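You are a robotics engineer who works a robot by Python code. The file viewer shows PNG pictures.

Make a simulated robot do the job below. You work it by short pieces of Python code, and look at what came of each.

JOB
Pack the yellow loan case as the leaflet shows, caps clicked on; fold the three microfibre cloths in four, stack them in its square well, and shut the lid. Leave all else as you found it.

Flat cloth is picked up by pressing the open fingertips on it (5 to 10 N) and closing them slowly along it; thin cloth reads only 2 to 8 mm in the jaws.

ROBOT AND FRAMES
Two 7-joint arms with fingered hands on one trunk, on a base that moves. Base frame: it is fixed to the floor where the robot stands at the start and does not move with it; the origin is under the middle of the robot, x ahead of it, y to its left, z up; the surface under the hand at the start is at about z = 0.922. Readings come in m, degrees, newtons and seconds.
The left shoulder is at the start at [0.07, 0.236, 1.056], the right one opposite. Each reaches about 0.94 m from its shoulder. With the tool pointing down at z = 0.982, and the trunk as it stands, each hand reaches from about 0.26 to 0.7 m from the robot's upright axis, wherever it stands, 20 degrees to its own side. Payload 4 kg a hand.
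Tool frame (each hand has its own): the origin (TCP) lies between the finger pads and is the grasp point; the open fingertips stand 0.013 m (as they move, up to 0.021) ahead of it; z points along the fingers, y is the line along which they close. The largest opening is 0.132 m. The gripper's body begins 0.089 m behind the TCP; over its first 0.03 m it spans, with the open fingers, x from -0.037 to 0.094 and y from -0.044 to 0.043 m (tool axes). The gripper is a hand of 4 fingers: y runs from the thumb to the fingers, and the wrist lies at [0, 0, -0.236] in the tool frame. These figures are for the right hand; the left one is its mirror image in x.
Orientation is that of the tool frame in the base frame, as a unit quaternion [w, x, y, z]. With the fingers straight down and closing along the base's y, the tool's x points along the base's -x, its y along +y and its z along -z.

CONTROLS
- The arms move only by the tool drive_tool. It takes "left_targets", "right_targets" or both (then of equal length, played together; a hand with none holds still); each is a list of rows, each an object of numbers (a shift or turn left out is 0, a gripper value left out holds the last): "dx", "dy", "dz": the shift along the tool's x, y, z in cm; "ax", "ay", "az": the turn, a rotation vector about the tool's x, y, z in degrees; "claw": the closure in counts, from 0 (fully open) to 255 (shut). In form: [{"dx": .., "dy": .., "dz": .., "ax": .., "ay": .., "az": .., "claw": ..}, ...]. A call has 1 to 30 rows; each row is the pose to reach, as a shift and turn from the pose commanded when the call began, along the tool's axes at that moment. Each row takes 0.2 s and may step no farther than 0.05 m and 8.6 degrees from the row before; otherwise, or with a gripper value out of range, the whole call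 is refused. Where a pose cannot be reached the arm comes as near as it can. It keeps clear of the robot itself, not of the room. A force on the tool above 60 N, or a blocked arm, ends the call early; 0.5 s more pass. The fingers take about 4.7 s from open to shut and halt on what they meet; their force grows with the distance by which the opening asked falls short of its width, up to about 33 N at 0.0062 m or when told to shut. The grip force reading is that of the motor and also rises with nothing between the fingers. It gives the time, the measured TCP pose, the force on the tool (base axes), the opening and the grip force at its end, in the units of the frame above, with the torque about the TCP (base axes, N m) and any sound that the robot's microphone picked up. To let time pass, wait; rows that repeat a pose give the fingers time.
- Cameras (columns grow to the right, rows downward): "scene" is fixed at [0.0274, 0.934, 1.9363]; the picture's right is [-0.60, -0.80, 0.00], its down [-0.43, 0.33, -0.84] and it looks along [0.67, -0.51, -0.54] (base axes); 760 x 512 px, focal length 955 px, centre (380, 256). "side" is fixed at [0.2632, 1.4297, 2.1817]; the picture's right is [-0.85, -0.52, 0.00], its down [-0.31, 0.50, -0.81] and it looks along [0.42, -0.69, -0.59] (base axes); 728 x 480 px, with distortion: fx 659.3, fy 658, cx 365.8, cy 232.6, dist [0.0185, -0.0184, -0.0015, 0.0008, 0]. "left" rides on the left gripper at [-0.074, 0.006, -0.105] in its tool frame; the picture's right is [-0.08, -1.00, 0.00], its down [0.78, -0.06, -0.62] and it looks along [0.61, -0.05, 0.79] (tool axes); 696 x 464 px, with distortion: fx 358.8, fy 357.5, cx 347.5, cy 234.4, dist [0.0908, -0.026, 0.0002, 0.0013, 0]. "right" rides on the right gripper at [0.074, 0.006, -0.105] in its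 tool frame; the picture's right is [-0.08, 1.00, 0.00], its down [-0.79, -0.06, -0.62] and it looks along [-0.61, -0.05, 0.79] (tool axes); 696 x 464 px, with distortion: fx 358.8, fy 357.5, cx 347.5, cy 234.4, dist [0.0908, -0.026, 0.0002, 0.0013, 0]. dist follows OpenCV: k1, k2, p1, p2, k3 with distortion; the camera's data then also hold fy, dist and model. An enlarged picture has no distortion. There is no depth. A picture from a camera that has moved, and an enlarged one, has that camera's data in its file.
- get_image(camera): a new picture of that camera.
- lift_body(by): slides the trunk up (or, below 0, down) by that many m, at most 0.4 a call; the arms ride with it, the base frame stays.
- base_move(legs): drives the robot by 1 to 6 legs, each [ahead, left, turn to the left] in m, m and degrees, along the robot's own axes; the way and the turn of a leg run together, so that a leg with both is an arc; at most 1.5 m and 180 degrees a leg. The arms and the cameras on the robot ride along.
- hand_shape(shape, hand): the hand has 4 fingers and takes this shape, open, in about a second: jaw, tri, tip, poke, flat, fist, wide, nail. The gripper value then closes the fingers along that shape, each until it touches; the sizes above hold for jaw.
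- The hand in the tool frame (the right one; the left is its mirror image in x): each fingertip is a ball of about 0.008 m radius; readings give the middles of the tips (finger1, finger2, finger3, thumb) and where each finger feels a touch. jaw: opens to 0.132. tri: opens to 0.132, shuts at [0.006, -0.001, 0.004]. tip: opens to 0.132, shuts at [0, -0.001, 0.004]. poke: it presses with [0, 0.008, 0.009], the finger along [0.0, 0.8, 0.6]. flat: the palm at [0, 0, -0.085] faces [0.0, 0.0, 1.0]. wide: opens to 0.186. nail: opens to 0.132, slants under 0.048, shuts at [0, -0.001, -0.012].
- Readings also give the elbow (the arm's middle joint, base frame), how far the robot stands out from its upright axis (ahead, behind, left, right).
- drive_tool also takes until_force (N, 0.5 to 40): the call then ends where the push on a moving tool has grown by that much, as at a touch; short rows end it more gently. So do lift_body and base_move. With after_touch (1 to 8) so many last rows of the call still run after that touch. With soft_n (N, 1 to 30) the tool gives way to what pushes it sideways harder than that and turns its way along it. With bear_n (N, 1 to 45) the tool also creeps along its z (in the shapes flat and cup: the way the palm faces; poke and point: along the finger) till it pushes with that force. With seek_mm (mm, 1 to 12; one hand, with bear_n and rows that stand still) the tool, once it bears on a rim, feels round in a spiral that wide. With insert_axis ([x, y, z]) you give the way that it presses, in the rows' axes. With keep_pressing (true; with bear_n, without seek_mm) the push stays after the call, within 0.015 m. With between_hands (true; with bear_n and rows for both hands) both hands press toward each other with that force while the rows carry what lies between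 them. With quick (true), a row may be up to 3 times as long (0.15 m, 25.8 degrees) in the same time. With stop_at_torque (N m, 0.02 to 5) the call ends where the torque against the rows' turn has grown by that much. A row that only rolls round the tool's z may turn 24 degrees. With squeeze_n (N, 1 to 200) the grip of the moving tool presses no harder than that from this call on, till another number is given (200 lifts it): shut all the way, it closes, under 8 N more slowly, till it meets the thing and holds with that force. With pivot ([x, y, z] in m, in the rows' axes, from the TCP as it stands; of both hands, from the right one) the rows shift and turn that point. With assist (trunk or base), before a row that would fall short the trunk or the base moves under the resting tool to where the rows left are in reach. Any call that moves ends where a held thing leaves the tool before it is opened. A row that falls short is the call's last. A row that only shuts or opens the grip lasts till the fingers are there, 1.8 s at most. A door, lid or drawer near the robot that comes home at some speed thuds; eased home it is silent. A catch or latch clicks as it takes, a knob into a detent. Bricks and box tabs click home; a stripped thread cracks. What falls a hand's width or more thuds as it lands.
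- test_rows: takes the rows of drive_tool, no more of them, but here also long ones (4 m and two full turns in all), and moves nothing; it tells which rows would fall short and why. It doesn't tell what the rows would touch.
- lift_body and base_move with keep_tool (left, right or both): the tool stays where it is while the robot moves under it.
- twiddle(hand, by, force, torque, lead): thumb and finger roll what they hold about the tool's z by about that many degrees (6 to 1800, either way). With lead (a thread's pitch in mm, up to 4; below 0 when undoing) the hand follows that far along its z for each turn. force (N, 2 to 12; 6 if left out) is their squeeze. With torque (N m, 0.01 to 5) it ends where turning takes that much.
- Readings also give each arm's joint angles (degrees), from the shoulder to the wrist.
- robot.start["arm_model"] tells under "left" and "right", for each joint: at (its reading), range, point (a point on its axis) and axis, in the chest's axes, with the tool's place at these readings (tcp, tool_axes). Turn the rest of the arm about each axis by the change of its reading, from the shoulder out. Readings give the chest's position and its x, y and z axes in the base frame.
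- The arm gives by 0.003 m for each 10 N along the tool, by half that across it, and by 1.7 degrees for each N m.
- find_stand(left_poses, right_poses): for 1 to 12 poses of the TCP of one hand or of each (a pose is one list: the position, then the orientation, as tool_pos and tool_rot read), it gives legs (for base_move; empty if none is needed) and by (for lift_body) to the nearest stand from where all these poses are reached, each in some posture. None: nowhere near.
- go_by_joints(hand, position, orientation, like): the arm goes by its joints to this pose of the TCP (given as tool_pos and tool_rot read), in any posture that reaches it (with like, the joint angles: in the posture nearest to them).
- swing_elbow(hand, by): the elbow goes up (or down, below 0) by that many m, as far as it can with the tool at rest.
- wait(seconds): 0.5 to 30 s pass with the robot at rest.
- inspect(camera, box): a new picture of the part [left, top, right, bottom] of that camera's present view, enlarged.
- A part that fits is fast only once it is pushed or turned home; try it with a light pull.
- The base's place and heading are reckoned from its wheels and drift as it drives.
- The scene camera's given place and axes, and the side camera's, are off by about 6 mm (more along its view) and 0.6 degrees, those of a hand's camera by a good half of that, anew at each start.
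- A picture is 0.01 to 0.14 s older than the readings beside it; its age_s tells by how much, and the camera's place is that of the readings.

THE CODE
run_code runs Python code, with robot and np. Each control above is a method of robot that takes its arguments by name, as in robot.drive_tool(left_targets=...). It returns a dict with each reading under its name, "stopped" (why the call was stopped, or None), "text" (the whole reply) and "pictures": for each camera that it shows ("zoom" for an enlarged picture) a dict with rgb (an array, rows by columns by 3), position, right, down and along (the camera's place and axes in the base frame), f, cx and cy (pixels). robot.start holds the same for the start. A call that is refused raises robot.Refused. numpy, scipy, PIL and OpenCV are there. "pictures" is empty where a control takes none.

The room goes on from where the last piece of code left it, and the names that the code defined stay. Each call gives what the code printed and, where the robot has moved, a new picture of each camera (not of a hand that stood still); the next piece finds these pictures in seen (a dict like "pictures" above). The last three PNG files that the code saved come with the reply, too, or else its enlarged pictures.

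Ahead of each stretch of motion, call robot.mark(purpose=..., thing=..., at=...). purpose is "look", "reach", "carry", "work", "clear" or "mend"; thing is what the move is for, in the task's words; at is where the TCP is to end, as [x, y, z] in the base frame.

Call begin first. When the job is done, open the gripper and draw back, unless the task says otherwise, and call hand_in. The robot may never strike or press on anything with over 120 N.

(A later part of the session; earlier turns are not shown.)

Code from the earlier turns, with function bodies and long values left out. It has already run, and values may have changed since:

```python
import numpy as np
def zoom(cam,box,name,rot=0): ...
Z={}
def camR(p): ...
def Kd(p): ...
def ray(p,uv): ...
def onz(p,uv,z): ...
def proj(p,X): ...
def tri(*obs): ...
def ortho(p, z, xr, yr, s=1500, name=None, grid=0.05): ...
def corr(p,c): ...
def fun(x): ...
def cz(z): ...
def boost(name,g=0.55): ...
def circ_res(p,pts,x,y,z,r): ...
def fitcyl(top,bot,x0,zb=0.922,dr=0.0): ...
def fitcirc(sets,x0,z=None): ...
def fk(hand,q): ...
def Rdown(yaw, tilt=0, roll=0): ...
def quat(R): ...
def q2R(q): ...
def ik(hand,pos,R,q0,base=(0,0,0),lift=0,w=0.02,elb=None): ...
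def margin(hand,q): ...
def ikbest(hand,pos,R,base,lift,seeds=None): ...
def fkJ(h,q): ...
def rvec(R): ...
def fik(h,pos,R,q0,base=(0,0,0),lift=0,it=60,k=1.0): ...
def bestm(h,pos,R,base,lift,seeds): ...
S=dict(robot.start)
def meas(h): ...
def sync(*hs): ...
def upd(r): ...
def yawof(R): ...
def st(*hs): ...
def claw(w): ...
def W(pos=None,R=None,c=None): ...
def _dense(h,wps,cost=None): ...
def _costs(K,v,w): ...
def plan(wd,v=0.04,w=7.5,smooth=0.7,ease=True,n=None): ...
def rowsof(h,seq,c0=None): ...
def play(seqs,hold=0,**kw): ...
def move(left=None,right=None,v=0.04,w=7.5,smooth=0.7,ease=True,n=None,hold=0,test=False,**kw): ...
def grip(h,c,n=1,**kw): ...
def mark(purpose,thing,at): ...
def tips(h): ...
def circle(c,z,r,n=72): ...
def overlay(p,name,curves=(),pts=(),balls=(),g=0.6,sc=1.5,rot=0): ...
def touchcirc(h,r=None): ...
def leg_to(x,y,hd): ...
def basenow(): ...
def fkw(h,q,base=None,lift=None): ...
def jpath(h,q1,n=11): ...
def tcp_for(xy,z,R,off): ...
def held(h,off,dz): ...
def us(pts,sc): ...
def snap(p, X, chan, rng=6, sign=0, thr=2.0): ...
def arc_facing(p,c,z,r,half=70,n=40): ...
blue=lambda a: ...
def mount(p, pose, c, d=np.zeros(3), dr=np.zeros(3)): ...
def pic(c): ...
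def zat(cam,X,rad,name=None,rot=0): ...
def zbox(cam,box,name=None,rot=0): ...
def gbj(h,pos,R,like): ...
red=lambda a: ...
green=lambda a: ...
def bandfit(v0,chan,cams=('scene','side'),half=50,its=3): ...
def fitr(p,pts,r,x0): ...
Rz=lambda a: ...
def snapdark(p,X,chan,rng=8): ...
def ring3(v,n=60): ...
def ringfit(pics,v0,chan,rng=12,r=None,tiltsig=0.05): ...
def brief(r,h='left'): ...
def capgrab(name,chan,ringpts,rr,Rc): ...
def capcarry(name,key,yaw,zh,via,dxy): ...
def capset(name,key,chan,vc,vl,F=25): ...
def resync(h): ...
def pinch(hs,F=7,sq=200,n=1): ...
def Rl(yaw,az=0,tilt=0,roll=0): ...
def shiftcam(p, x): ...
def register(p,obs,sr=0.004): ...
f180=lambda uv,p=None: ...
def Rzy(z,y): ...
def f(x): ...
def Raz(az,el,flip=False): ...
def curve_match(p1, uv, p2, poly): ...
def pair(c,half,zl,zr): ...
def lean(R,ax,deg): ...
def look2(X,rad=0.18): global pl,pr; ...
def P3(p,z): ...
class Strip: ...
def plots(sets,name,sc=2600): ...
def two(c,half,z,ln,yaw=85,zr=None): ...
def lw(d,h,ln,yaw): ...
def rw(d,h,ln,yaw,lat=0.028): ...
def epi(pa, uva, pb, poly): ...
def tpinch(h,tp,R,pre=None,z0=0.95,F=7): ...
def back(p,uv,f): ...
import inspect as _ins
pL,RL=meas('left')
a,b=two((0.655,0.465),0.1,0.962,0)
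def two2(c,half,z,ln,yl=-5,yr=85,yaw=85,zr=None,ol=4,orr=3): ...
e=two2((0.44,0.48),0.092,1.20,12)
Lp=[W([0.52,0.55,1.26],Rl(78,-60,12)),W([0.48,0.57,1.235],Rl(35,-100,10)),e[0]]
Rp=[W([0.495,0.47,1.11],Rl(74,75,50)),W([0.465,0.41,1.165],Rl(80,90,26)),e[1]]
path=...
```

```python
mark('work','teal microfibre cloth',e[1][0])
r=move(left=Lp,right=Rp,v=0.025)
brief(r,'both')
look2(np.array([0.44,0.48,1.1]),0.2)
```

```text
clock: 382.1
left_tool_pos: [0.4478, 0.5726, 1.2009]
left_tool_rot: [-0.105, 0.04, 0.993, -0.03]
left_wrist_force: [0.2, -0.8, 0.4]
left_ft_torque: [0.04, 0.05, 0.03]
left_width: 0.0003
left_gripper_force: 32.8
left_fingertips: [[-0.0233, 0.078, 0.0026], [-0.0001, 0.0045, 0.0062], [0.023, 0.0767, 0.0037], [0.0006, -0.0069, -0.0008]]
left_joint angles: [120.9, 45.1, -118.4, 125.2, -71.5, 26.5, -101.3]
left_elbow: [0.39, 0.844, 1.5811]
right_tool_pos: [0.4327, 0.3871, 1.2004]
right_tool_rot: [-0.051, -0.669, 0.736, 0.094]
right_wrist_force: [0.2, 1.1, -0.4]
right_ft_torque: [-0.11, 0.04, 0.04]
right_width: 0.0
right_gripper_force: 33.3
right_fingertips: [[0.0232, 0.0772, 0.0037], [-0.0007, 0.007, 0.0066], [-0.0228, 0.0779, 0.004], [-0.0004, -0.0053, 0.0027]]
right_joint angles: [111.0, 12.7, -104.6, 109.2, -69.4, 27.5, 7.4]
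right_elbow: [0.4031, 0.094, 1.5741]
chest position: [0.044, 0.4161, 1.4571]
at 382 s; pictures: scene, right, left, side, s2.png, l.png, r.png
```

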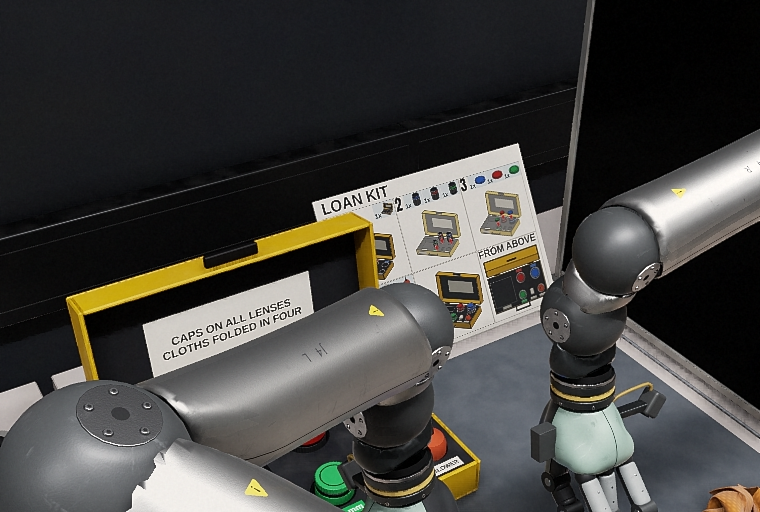

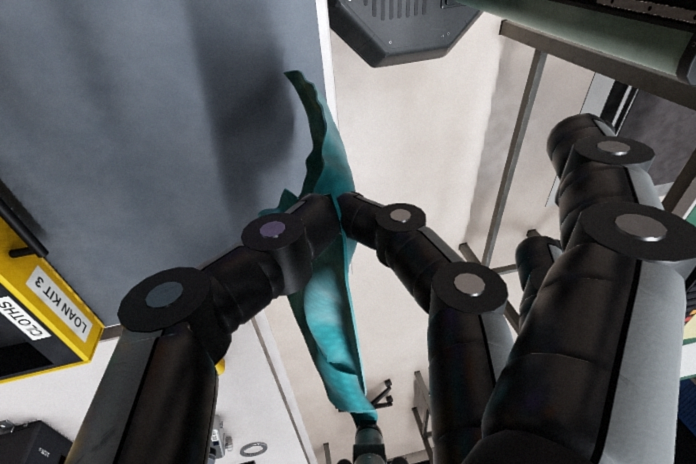

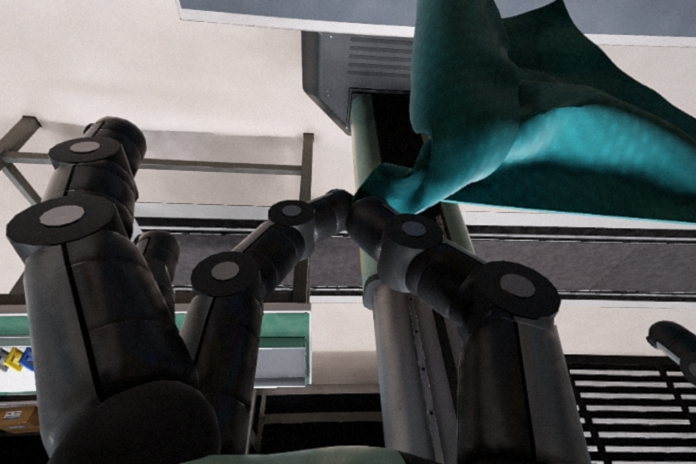

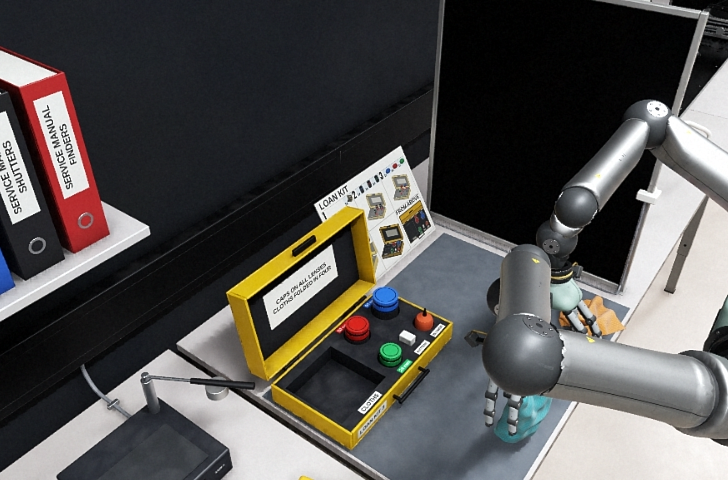

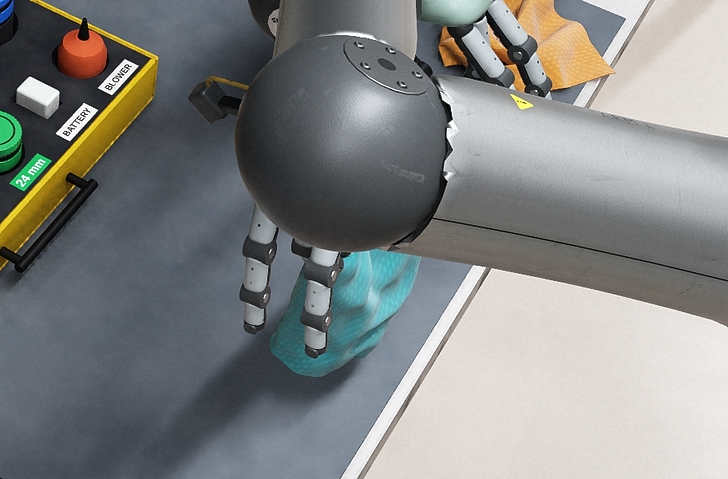

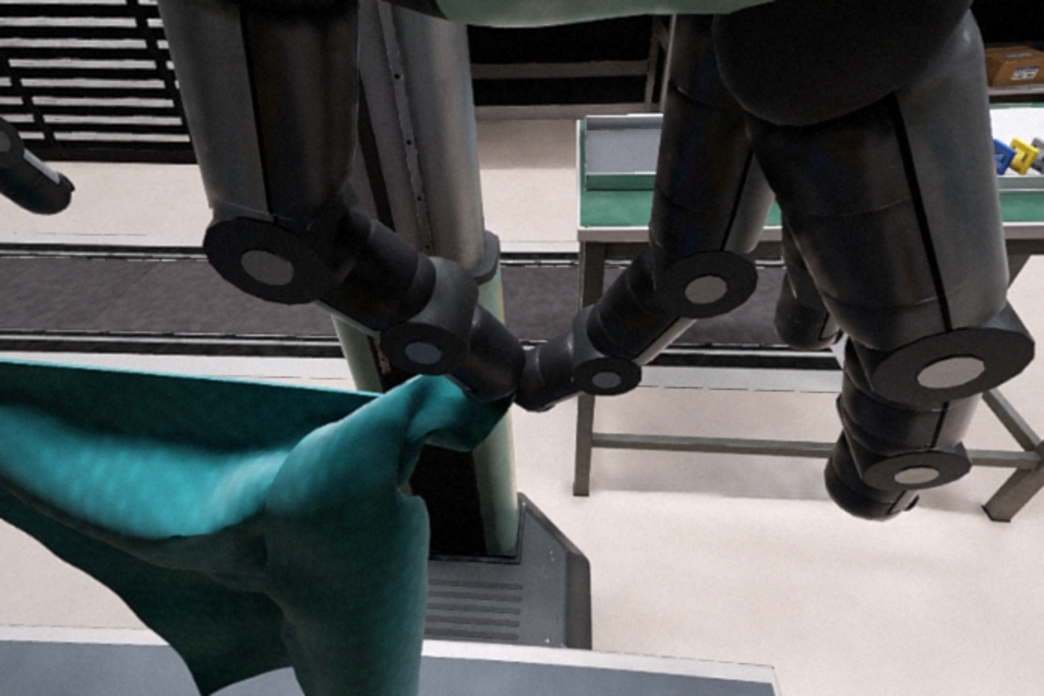

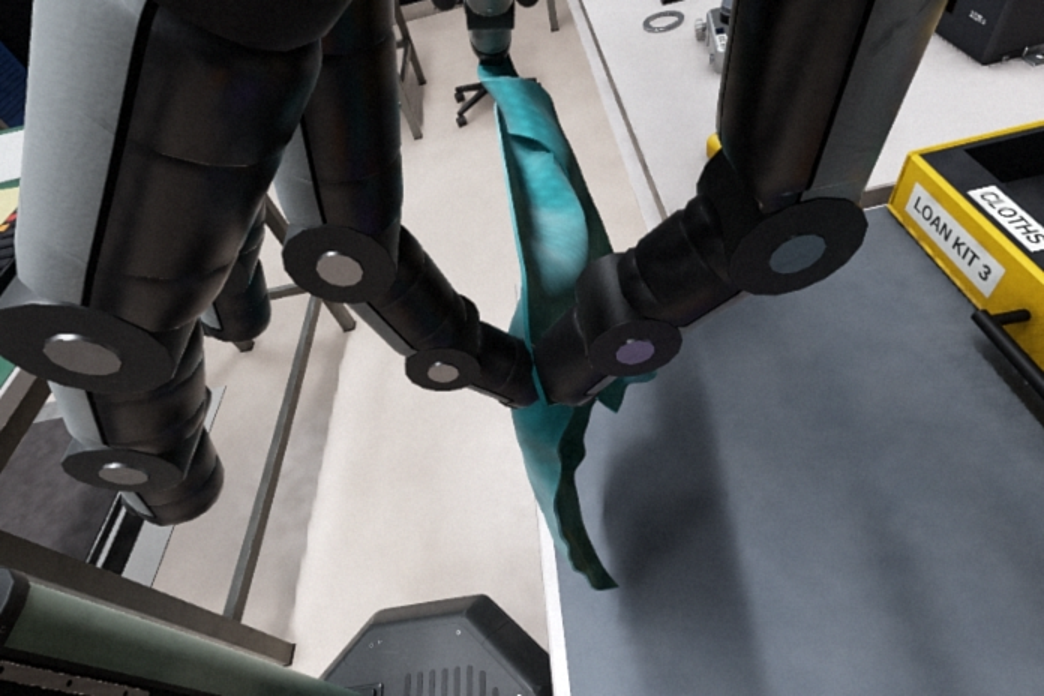

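```python
pL,RL=meas('left')
zat('left',pL+np.array([0,-0.025,-0.02]),0.04,'a.png',180)
zat('right',pL+np.array([0,-0.025,-0.03]),0.05,'b.png',180)
zbox('left',[300,0,696,264],'c.png',180)
```

```text
at 383 s; pictures: a.png, b.png, c.png
```

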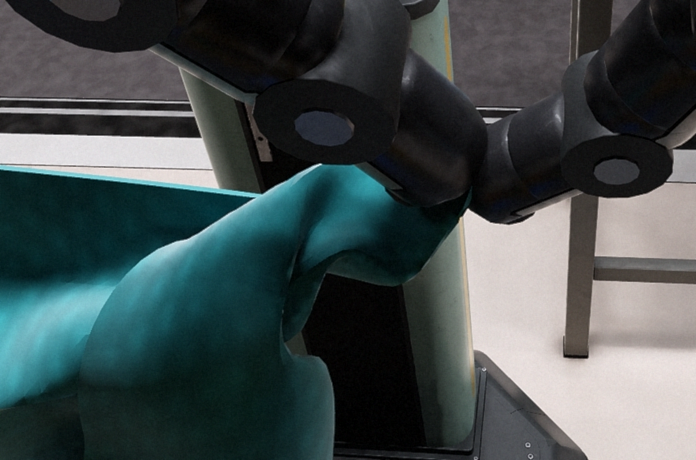

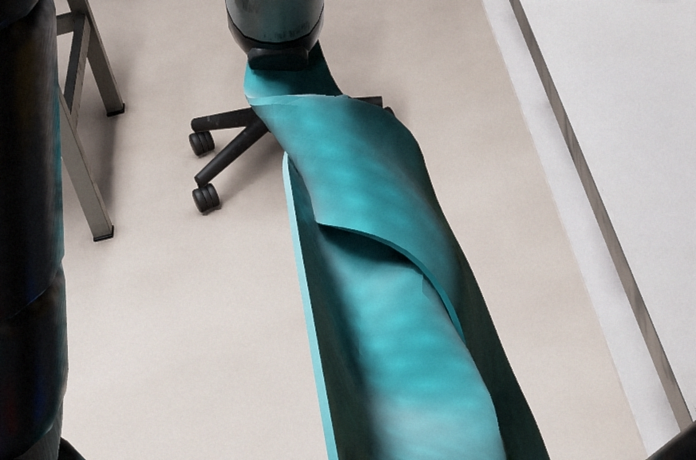

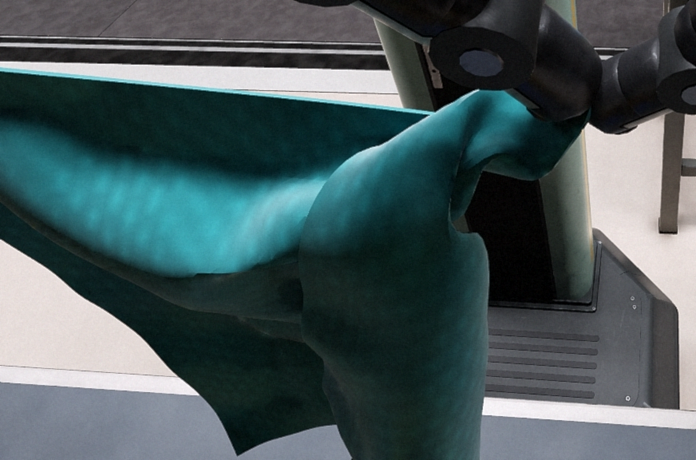

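```python
zat('side',np.array([0.45,0.53,1.06]),0.09,'a.png')
zbox('right',[220,50,400,260],'b.png',180)
zbox('right',[260,250,420,440],'c.png',180)
```

```text
at 383 s; pictures: a.png, b.png, c.png
```

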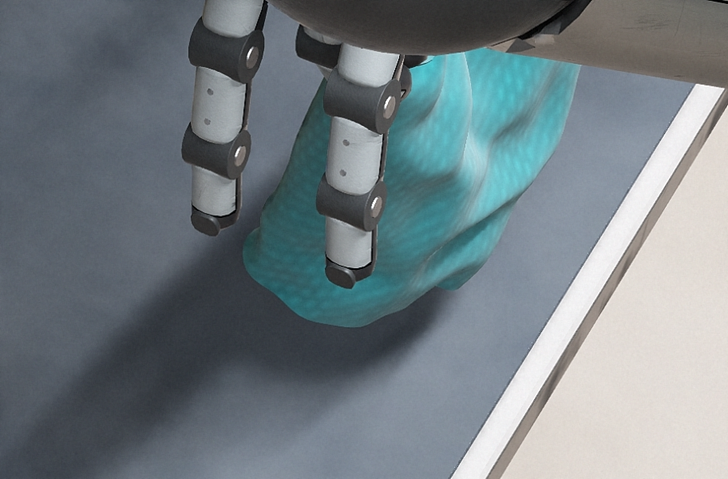

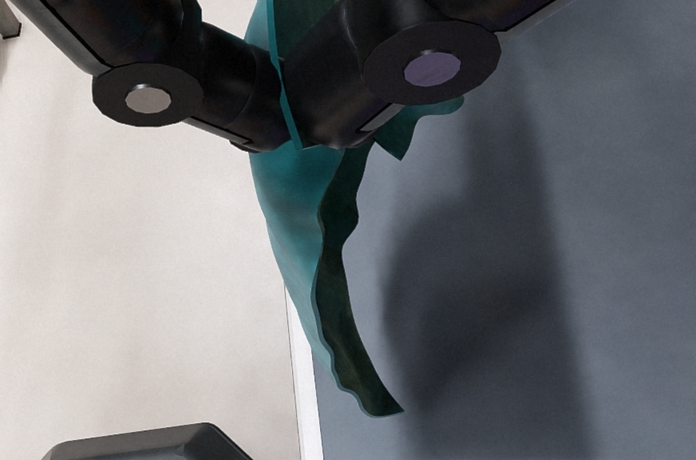

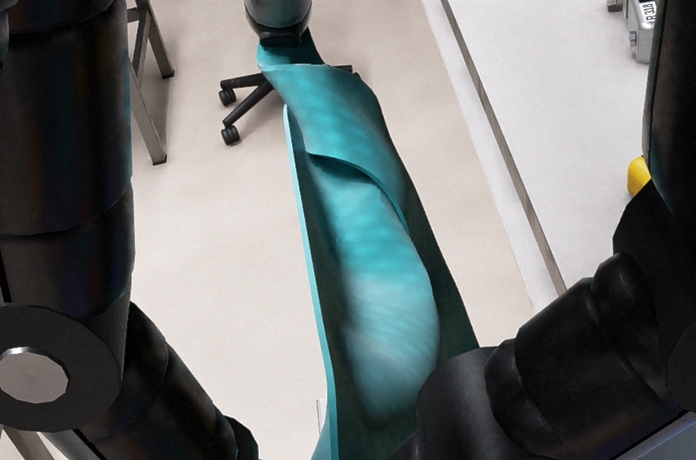

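```python
am=robot.start['arm_model']['left']
for j in (am['joints'] if isinstance(am,dict) and 'joints' in am else am):
    try: print(j['range'],j['at'])
    except Exception as ex: print(j)
for ye in (175,220,265,300):
    ws=[two2((0.44,0.48),0.092,1.20,12,yl=y)[0] for y in np.linspace(-5,ye,8)[1:]]
    print(ye); move(left=ws,v=0.025,test=True)
```

```text
at
range
point
axis
slides
tcp
tool_axes
175
26 rows: left hand would fall short: row 26 (row 26: joint 3, 7 at its end (1 is at the shoulder); short by 0.002 m and 104.0 degrees; another posture of the arm reaches the last pose; with assist the robot looks for a place from which the rows are in reach)
left fingertips at the last pose, as now bent (base frame): [[0.419, 0.497, 1.207], [0.446, 0.568, 1.195], [0.464, 0.494, 1.197], [0.449, 0.58, 1.201]]
220
32 rows: left hand would fall short: row 24, 25, 26, 27, 28, 29, 30 (row 24: joint 3, 7 at its end (1 is at the shoulder); short by 0.001 m and 97.0 degrees; another posture of the arm reaches the last pose; with assist the robot looks for a place from which the rows are in reach)
left fingertips at the last pose, as now bent (base frame): [[0.48, 0.498, 1.194], [0.45, 0.569, 1.194], [0.513, 0.529, 1.185], [0.444, 0.578, 1.202]]
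265
38 rows: left hand would fall short: row 21, 22, 23, 24, 25, 26, 27, 28, 29, 30 (row 21: joint 3, 7 at its end (1 is at the shoulder); short by 0.001 m and 89.0 degrees; another posture of the arm reaches the last pose; with assist the robot looks for a place from which the rows are in reach)
left fingertips at the last pose, as now bent (base frame): [[0.522, 0.543, 1.183], [0.452, 0.572, 1.194], [0.524, 0.589, 1.179], [0.441, 0.574, 1.203]]
300
43 rows: left hand would fall short: row 18, 19, 20, 21, 22, 23, 24, 25, 26, 27 (row 18: joint 3, 7 at its end (1 is at the shoulder); short by 0.001 m and 98.0 degrees; another posture of the arm reaches the last pose; with assist the robot looks for a place from which the rows are in reach)
left fingertips at the last pose, as now bent (base frame): [[0.524, 0.592, 1.18], [0.451, 0.575, 1.193], [0.5, 0.631, 1.182], [0.442, 0.57, 1.203]]
at 383 s; pictures: scene, side
```

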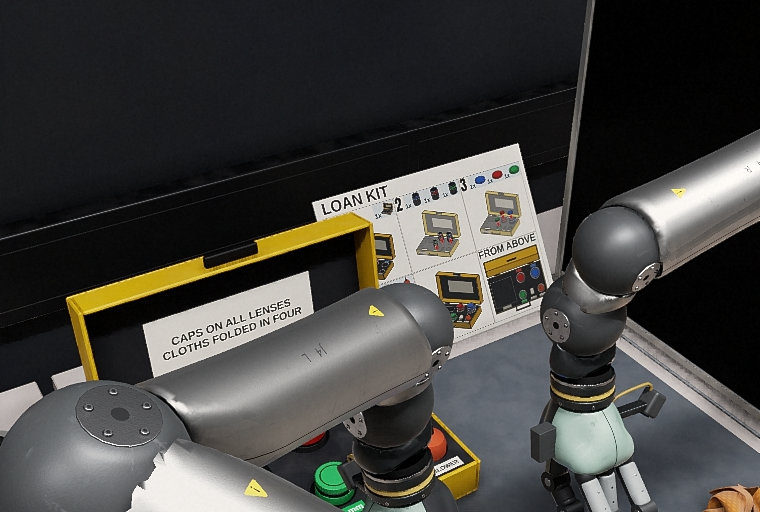

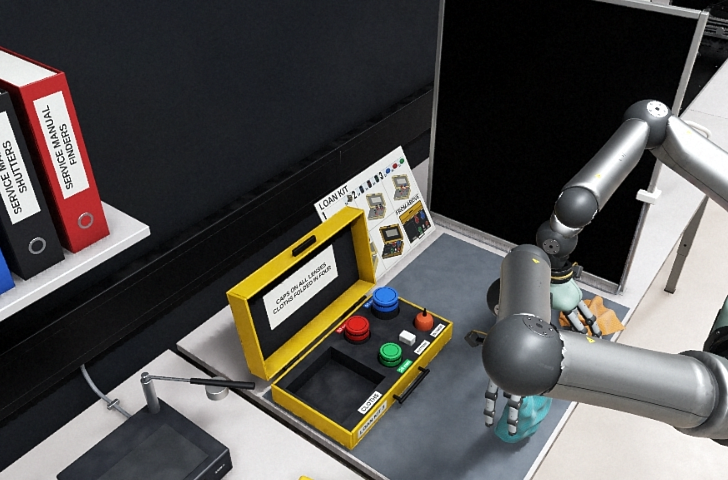

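```python
Rr=lean(Rl(85,80,0),[0.087,0.996,0],6)
Lp=[W([0.465,0.565,1.19],Rl(40,-110,28)),W([0.48,0.52,1.125],Rl(85,-95,58))]
Rp=[W([0.455,0.395,1.25],Rr),W([0.47,0.40,1.275],Rr)]
t=move(left=Lp,right=Rp,v=0.025,test=True)
if 'every row' in t['text']:
    mark('mend','teal microfibre cloth',Lp[-1][0])
    r=move(left=Lp,right=Rp,v=0.025)
    r=grip('left',claw(0.03))
    Rk=Rl(85,-95,62)
    r=move(left=[W(np.array([0.485,0.575,1.125]),Rk)],v=0.025)
    brief(r,'both')
    upd(robot.wait(seconds=1.5))
    look2(np.array([0.47,0.45,1.12]),0.2)
```

```text
15 rows: every row is in reach
left fingertips at the last pose, as now bent (base frame): [[0.403, 0.538, 1.104], [0.474, 0.517, 1.122], [0.402, 0.513, 1.143], [0.487, 0.521, 1.126]]
right fingertips at the last pose, as now bent (base frame): [[0.392, 0.382, 1.279], [0.463, 0.399, 1.27], [0.395, 0.428, 1.279], [0.475, 0.398, 1.272]]
clock: 389.3
left_tool_pos: [0.4847, 0.577, 1.1253]
left_tool_rot: [-0.379, -0.578, 0.633, -0.348]
left_wrist_force: [-0.1, -0.4, 0.6]
left_ft_torque: [0.13, -0.03, 0.02]
left_width: 0.0294
left_gripper_force: 0.0
left_fingertips: [[-0.0224, 0.1026, -0.0137], [0.0001, 0.0232, 0.0062], [0.0219, 0.0989, -0.0085], [0.0003, -0.0242, 0.0033]]
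left_joint angles: [86.4, 77.7, -116.8, 111.0, -24.3, 40.2, -48.0]
left_elbow: [0.267, 0.9642, 1.4359]
right_tool_pos: [0.4708, 0.3992, 1.2752]
right_tool_rot: [-0.036, -0.673, 0.738, 0.039]
right_wrist_force: [-0.1, 0.5, -0.6]
right_ft_torque: [-0.08, -0.02, 0.01]
right_width: 0.0
right_gripper_force: 32.9
right_fingertips: [[0.0232, 0.0772, 0.0037], [-0.0007, 0.007, 0.0066], [-0.0228, 0.0779, 0.004], [-0.0004, -0.0053, 0.0027]]
right_joint angles: [124.1, 7.1, -106.8, 102.4, -69.7, 36.3, 5.4]
right_elbow: [0.3749, 0.1298, 1.6449]
chest position: [0.0437, 0.4175, 1.4565]
at 391 s; pictures: scene, right, left, side, s2.png, l.png, r.png
```

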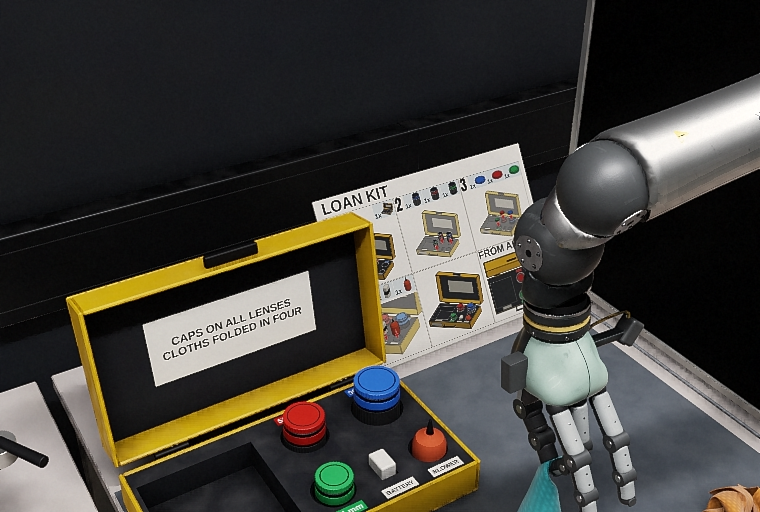

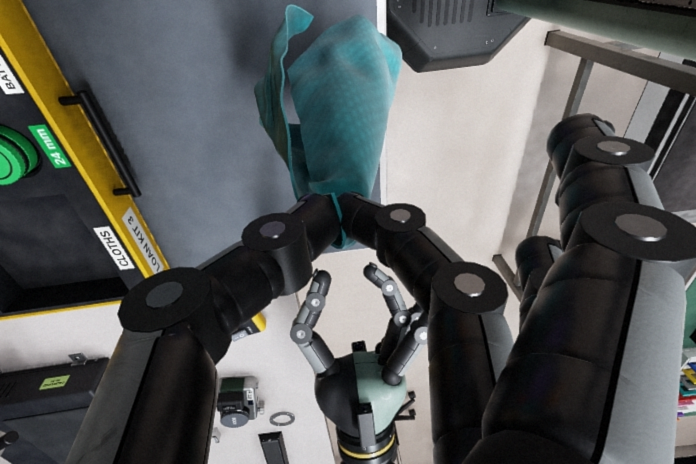

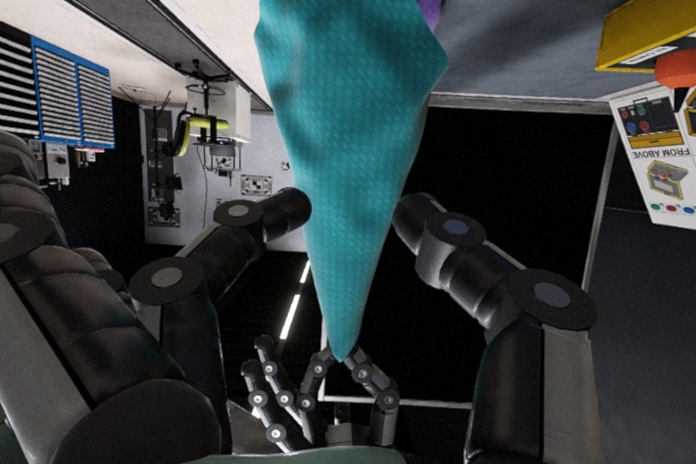

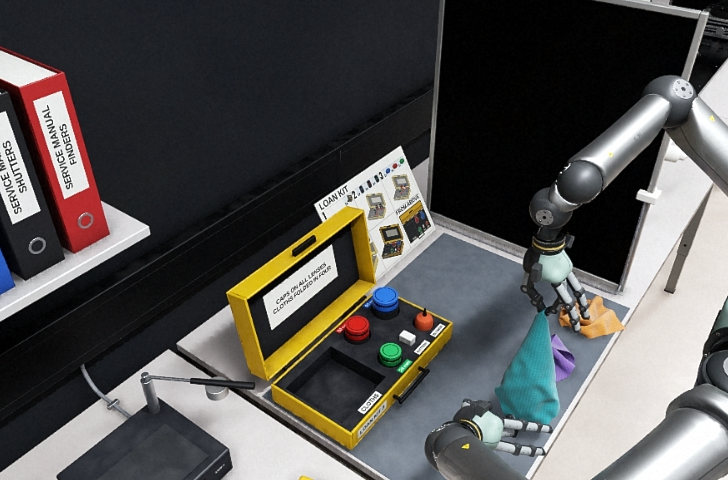

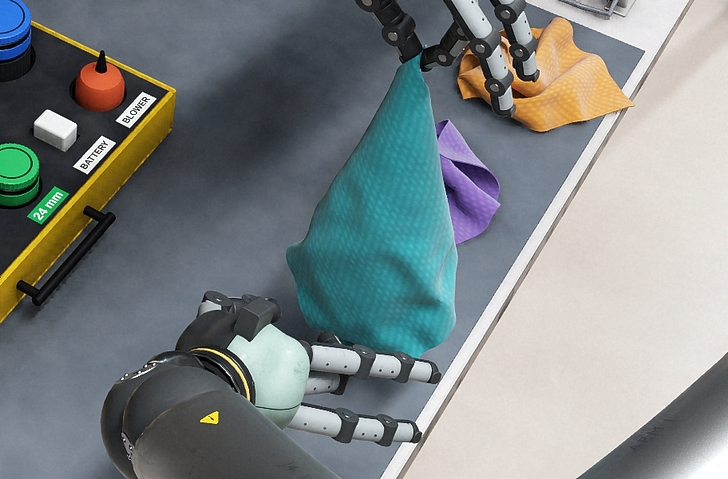

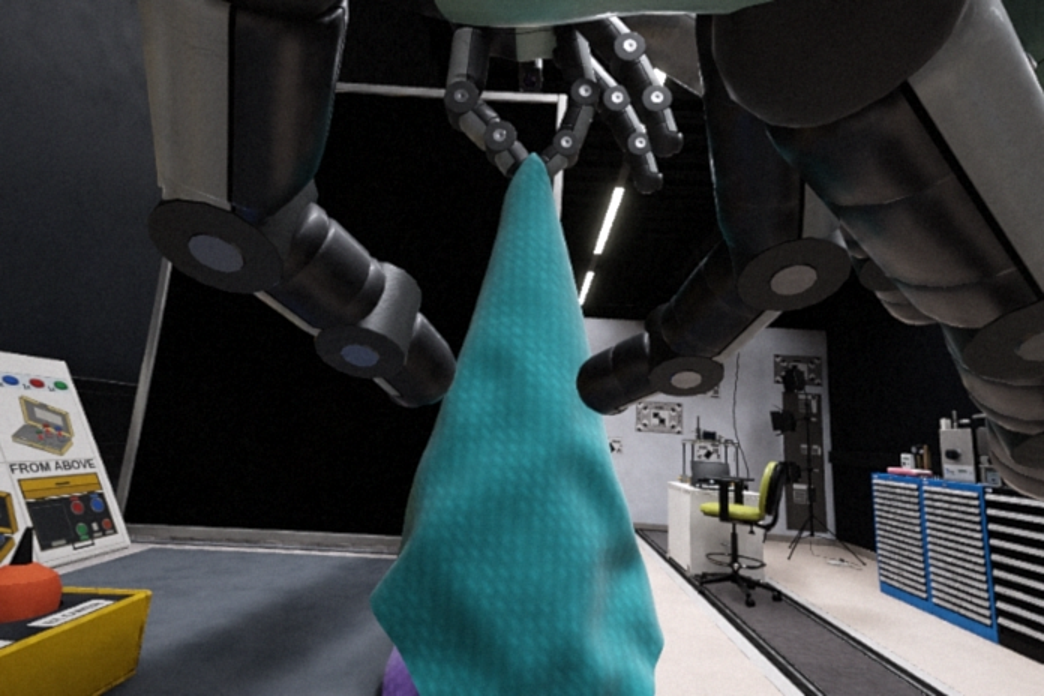

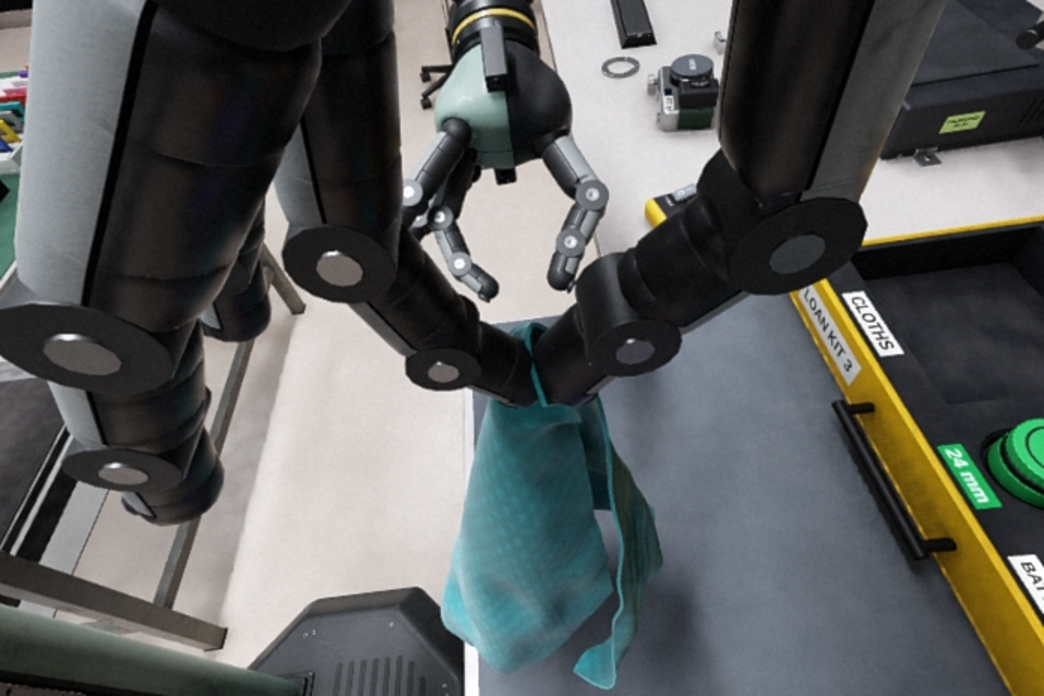

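```python
print(np.array(am['range']).T); print(np.array(robot.start['arm_model']['right']['range']).T)
Z['a']=zbox('right',[220,0,440,200],'a.png',180)
Z['b']=zat('side',np.array([0.49,0.40,1.08]),0.12,'b.png')
Z['c']=zbox('left',[200,0,500,200],'c.png',180)
```

```text
[[ -66.  -23. -147.    2.  -84. -115. -172.]
 [ 170.  147.  147.  144.   84.  115.  172.]]
[[ -66.  -23. -147.    2.  -84. -115. -172.]
 [ 170.  147.  147.  144.   84.  115.  172.]]
at 394 s; pictures: a.png, b.png, c.png
```

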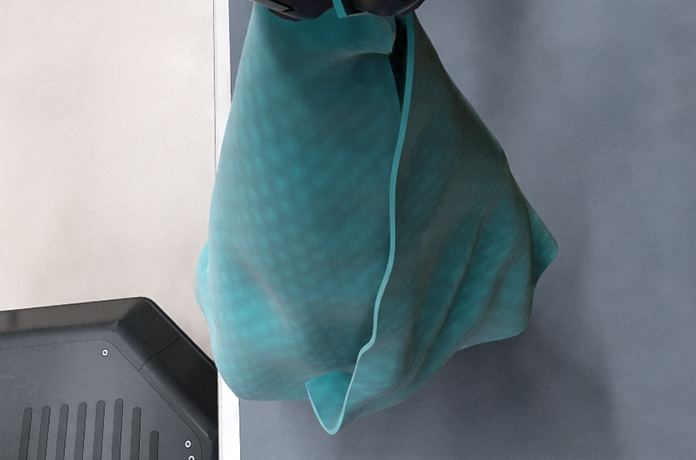

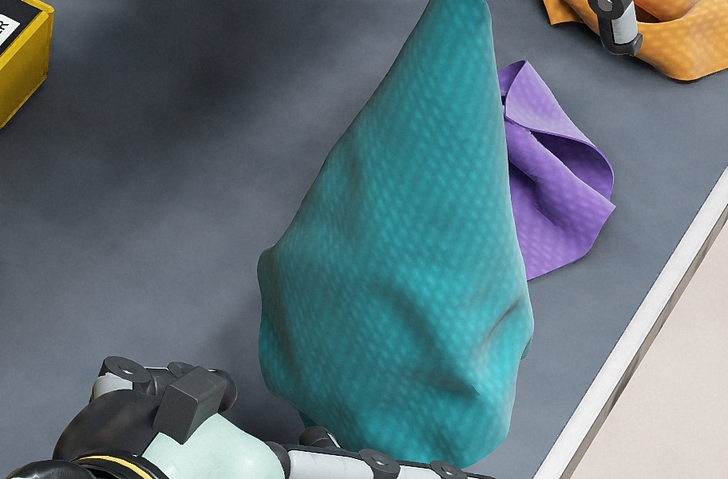

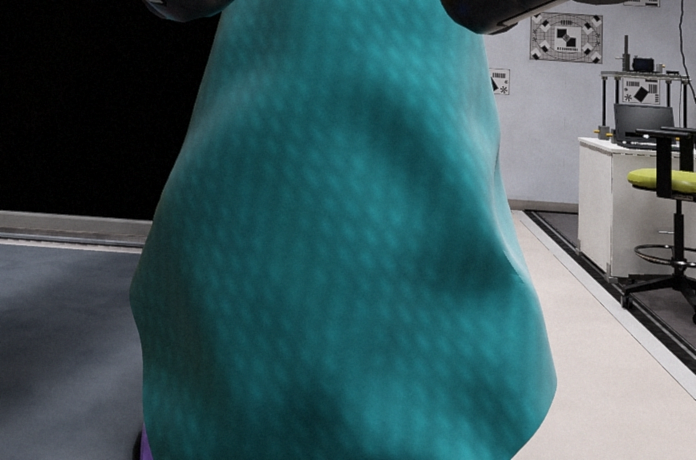

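```python
b_,l_=basenow()
qr=np.array(S['right_joint angles']); ql=np.array(S['left_joint angles'])
for y in (170,220,255,265):
    for pos in ([0.47,0.40,1.275],[0.47,0.45,1.275],[0.50,0.48,1.275]):
        seeds=[np.r_[qr[:6],s] for s in (-150,-80,80,150)]
        out=[]
        for s in seeds:
            q,e,P=fik('right',np.array(pos),lean(Rl(y,80,0),[0.087,0.996,0],6),s,b_,l_)
            out.append((round(e,4),np.round(q).astype(int).tolist()))
        print(y,pos,out[0],out[3])
for be in (20,35,50,65):
    for tl in (45,60):
        m,q,P=bestm('left',np.array([0.48,0.49,1.08]),Rl(be-5,be-180,tl),b_,l_,[ql])
        print(be,tl,round(m),np.round(q))
print(Rl(45,-130,60)[:,2], Rl(85,-95,62)[:,2])
```

```text
170 [0.47, 0.4, 1.275] (np.float64(0.0), [130, 5, -114, 103, -60, 40, -76]) (np.float64(0.0), [120, 7, -103, 101, -75, 34, 278])
170 [0.47, 0.45, 1.275] (np.float64(0.0), [129, -3, -112, 97, -60, 42, -74]) (np.float64(0.0), [119, -1, -101, 94, -76, 35, 280])
170 [0.5, 0.48, 1.275] (np.float64(0.0), [128, -9, -114, 86, -61, 45, -79]) (np.float64(0.0), [119, -8, -103, 81, -78, 37, 273])
220 [0.47, 0.4, 1.275] (np.float64(0.0), [130, 5, -115, 103, -59, 40, -126]) (np.float64(0.0), [120, 7, -103, 101, -75, 34, 228])
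220 [0.47, 0.45, 1.275] (np.float64(0.0), [129, -3, -113, 97, -59, 42, -124]) (np.float64(0.0), [119, -1, -101, 94, -76, 35, 230])
220 [0.5, 0.48, 1.275] (np.float64(0.0), [128, -9, -115, 86, -60, 46, -128]) (np.float64(0.0), [119, -8, -103, 81, -78, 37, 223])
255 [0.47, 0.4, 1.275] (np.float64(0.0), [136, 2, -121, 105, -48, 43, -157]) (np.float64(0.0), [120, 7, -103, 101, -75, 34, 193])
255 [0.47, 0.45, 1.275] (np.float64(0.0), [134, -4, -118, 98, -50, 45, -155]) (np.float64(0.0), [119, -1, -101, 94, -76, 35, 195])
255 [0.5, 0.48, 1.275] (np.float64(0.0), [134, -11, -122, 88, -47, 50, -156]) (np.float64(0.0), [119, -8, -103, 81, -78, 37, 188])
265 [0.47, 0.4, 1.275] (np.float64(0.0), [142, -1, -129, 106, -35, 46, -161]) (np.float64(0.0), [120, 7, -103, 101, -75, 34, 183])
265 [0.47, 0.45, 1.275] (np.float64(0.0), [139, -7, -125, 100, -38, 48, -159]) (np.float64(0.0), [119, -1, -101, 94, -76, 35, 185])
265 [0.5, 0.48, 1.275] (np.float64(0.0), [138, -13, -128, 90, -35, 52, -159]) (np.float64(0.0), [119, -8, -103, 81, -78, 37, 178])
20 45 19 [  96.   23. -128.   81.  -61.   56. -103.]
20 60 5 [  92.   12. -142.   65.  -60.   82. -114.]
35 45 25 [  94.   34. -122.   89.  -54.   48.  -86.]
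35 60 20 [  90.   29. -127.   76.  -52.   68.  -94.]
50 45 30 [  91.   45. -117.   98.  -47.   40.  -71.]
50 60 28 [  86.   43. -119.   88.  -41.   57.  -76.]
65 45 33 [  88.   54. -114.  106.  -40.   30.  -58.]
65 60 32 [  82.   55. -115.   98.  -30.   45.  -62.]
[-0.557 -0.663 -0.5  ] [-0.077 -0.88  -0.469]
at 394 s; pictures: none, as the robot has not moved
```

```python
g_=[0.087,0.996,0]
Rp=[W([0.47,0.40+0.02*k,1.275],lean(Rl(85+170*k,80,0),g_,6)) for k in (0.33,0.66,1.0)]
Lp=[W([0.545,0.565,1.12],Rl(48,-127,58),claw(0.034))]
mark('mend','teal microfibre cloth',Lp[-1][0])
r=move(left=Lp,right=Rp,v=0.025,w=7.5)
brief(r,'both')
upd(robot.wait(seconds=2))
look2(np.array([0.48,0.47,1.10]),0.15)
```

```text
clock: 399.8
left_tool_pos: [0.5449, 0.5667, 1.1201]
left_tool_rot: [-0.426, -0.356, 0.798, -0.234]
left_wrist_force: [0.1, -0.1, 1.3]
left_ft_torque: [0.15, -0.11, -0.02]
left_width: 0.0316
left_gripper_force: 0.0
left_fingertips: [[-0.0224, 0.1026, -0.0137], [-0.0005, 0.025, 0.0062], [0.0219, 0.0989, -0.0085], [-0.0004, -0.0256, 0.004]]
left_joint angles: [97.5, 43.2, -131.5, 78.2, -41.4, 69.8, -78.9]
left_elbow: [0.4238, 0.8339, 1.471]
right_tool_pos: [0.4704, 0.4178, 1.2751]
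right_tool_rot: [-0.038, 0.793, 0.607, -0.04]
right_wrist_force: [0.0, 0.1, -0.5]
right_ft_torque: [-0.03, -0.03, 0.01]
right_width: 0.0
right_gripper_force: 33.2
right_fingertips: [[0.0232, 0.0772, 0.0037], [-0.0007, 0.007, 0.0066], [-0.0228, 0.0779, 0.004], [0.0001, -0.0036, 0.0022]]
right_joint angles: [141.4, -2.4, -127.2, 104.5, -36.2, 46.5, -150.2]
right_elbow: [0.3181, 0.1901, 1.715]
chest position: [0.0447, 0.4168, 1.4566]
at 402 s; pictures: scene, right, left, side, s2.png, l.png, r.png
```

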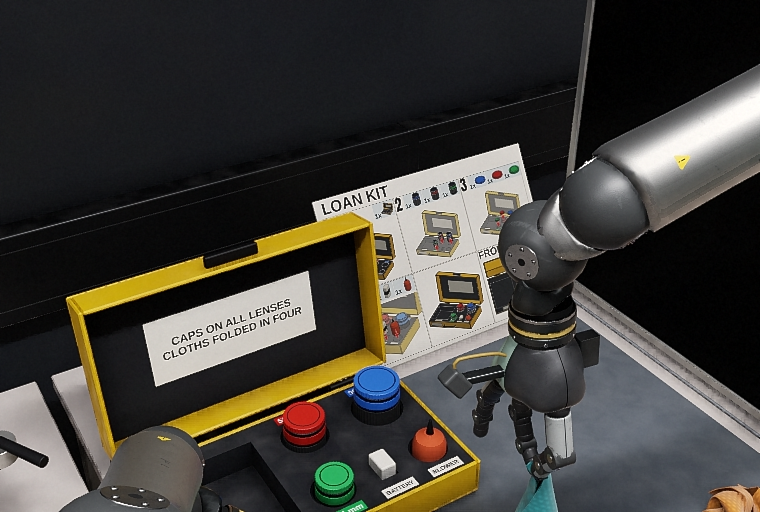

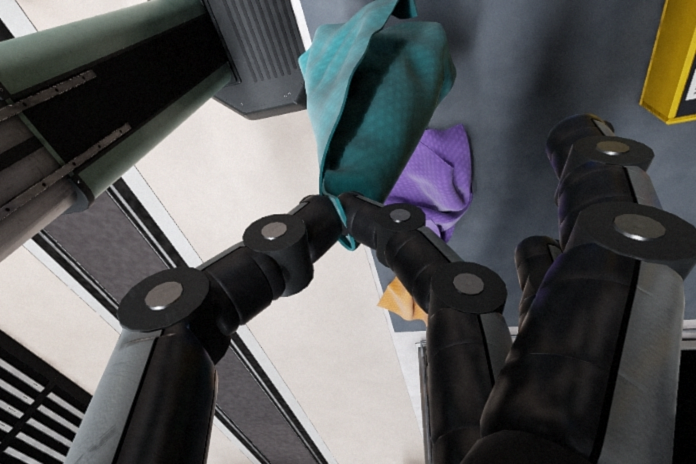

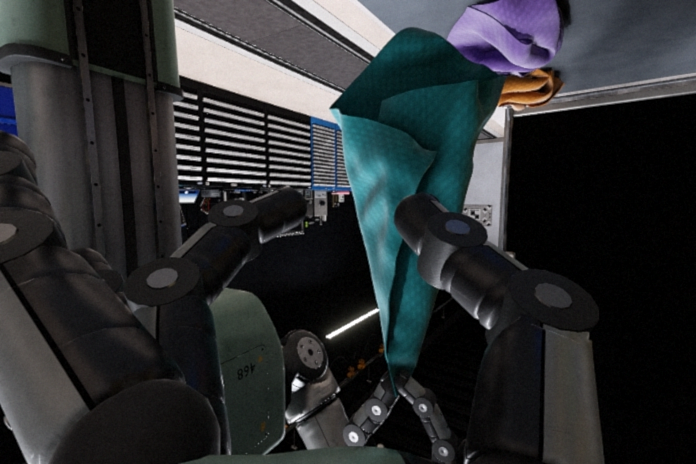

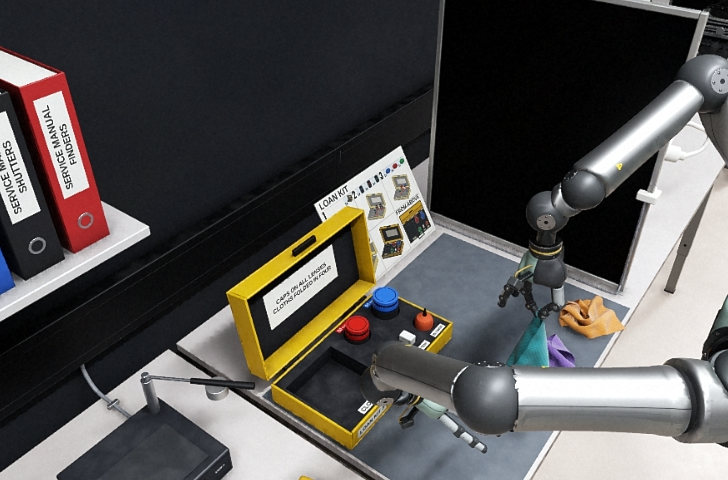

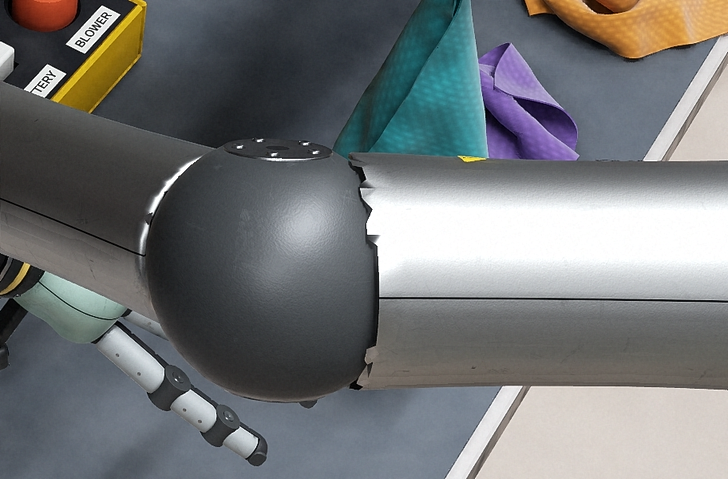

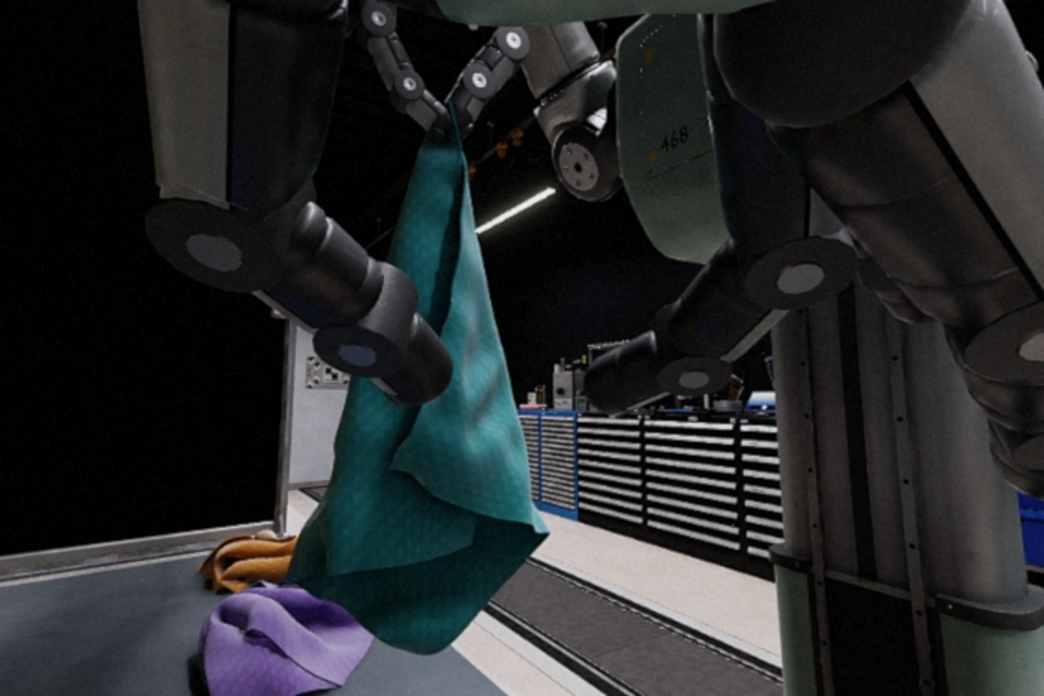

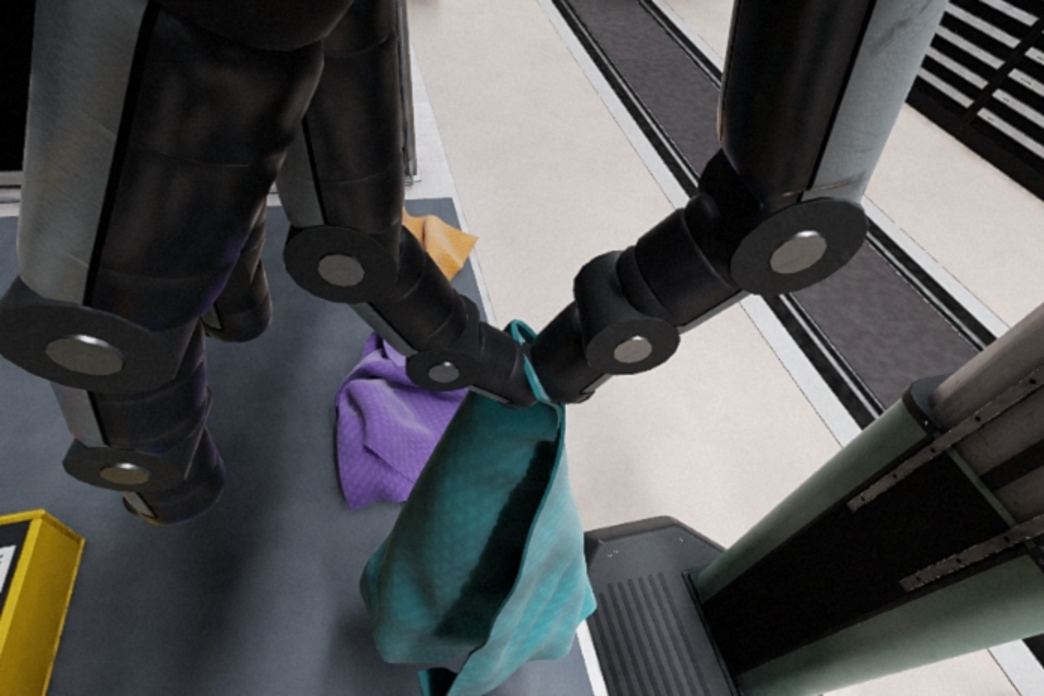

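```python
upd(robot.wait(seconds=1.0))
Z['a']=zbox('right',[310,0,490,120],'a.png',180)
Z['c']=zbox('left',[320,70,500,220],'c.png',180)
print(Z['a']['rgb'].shape,Z['c']['rgb'].shape)
```

```text
(460, 696, 3) (460, 696, 3)
at 404 s; pictures: scene, side, a.png, c.png
```

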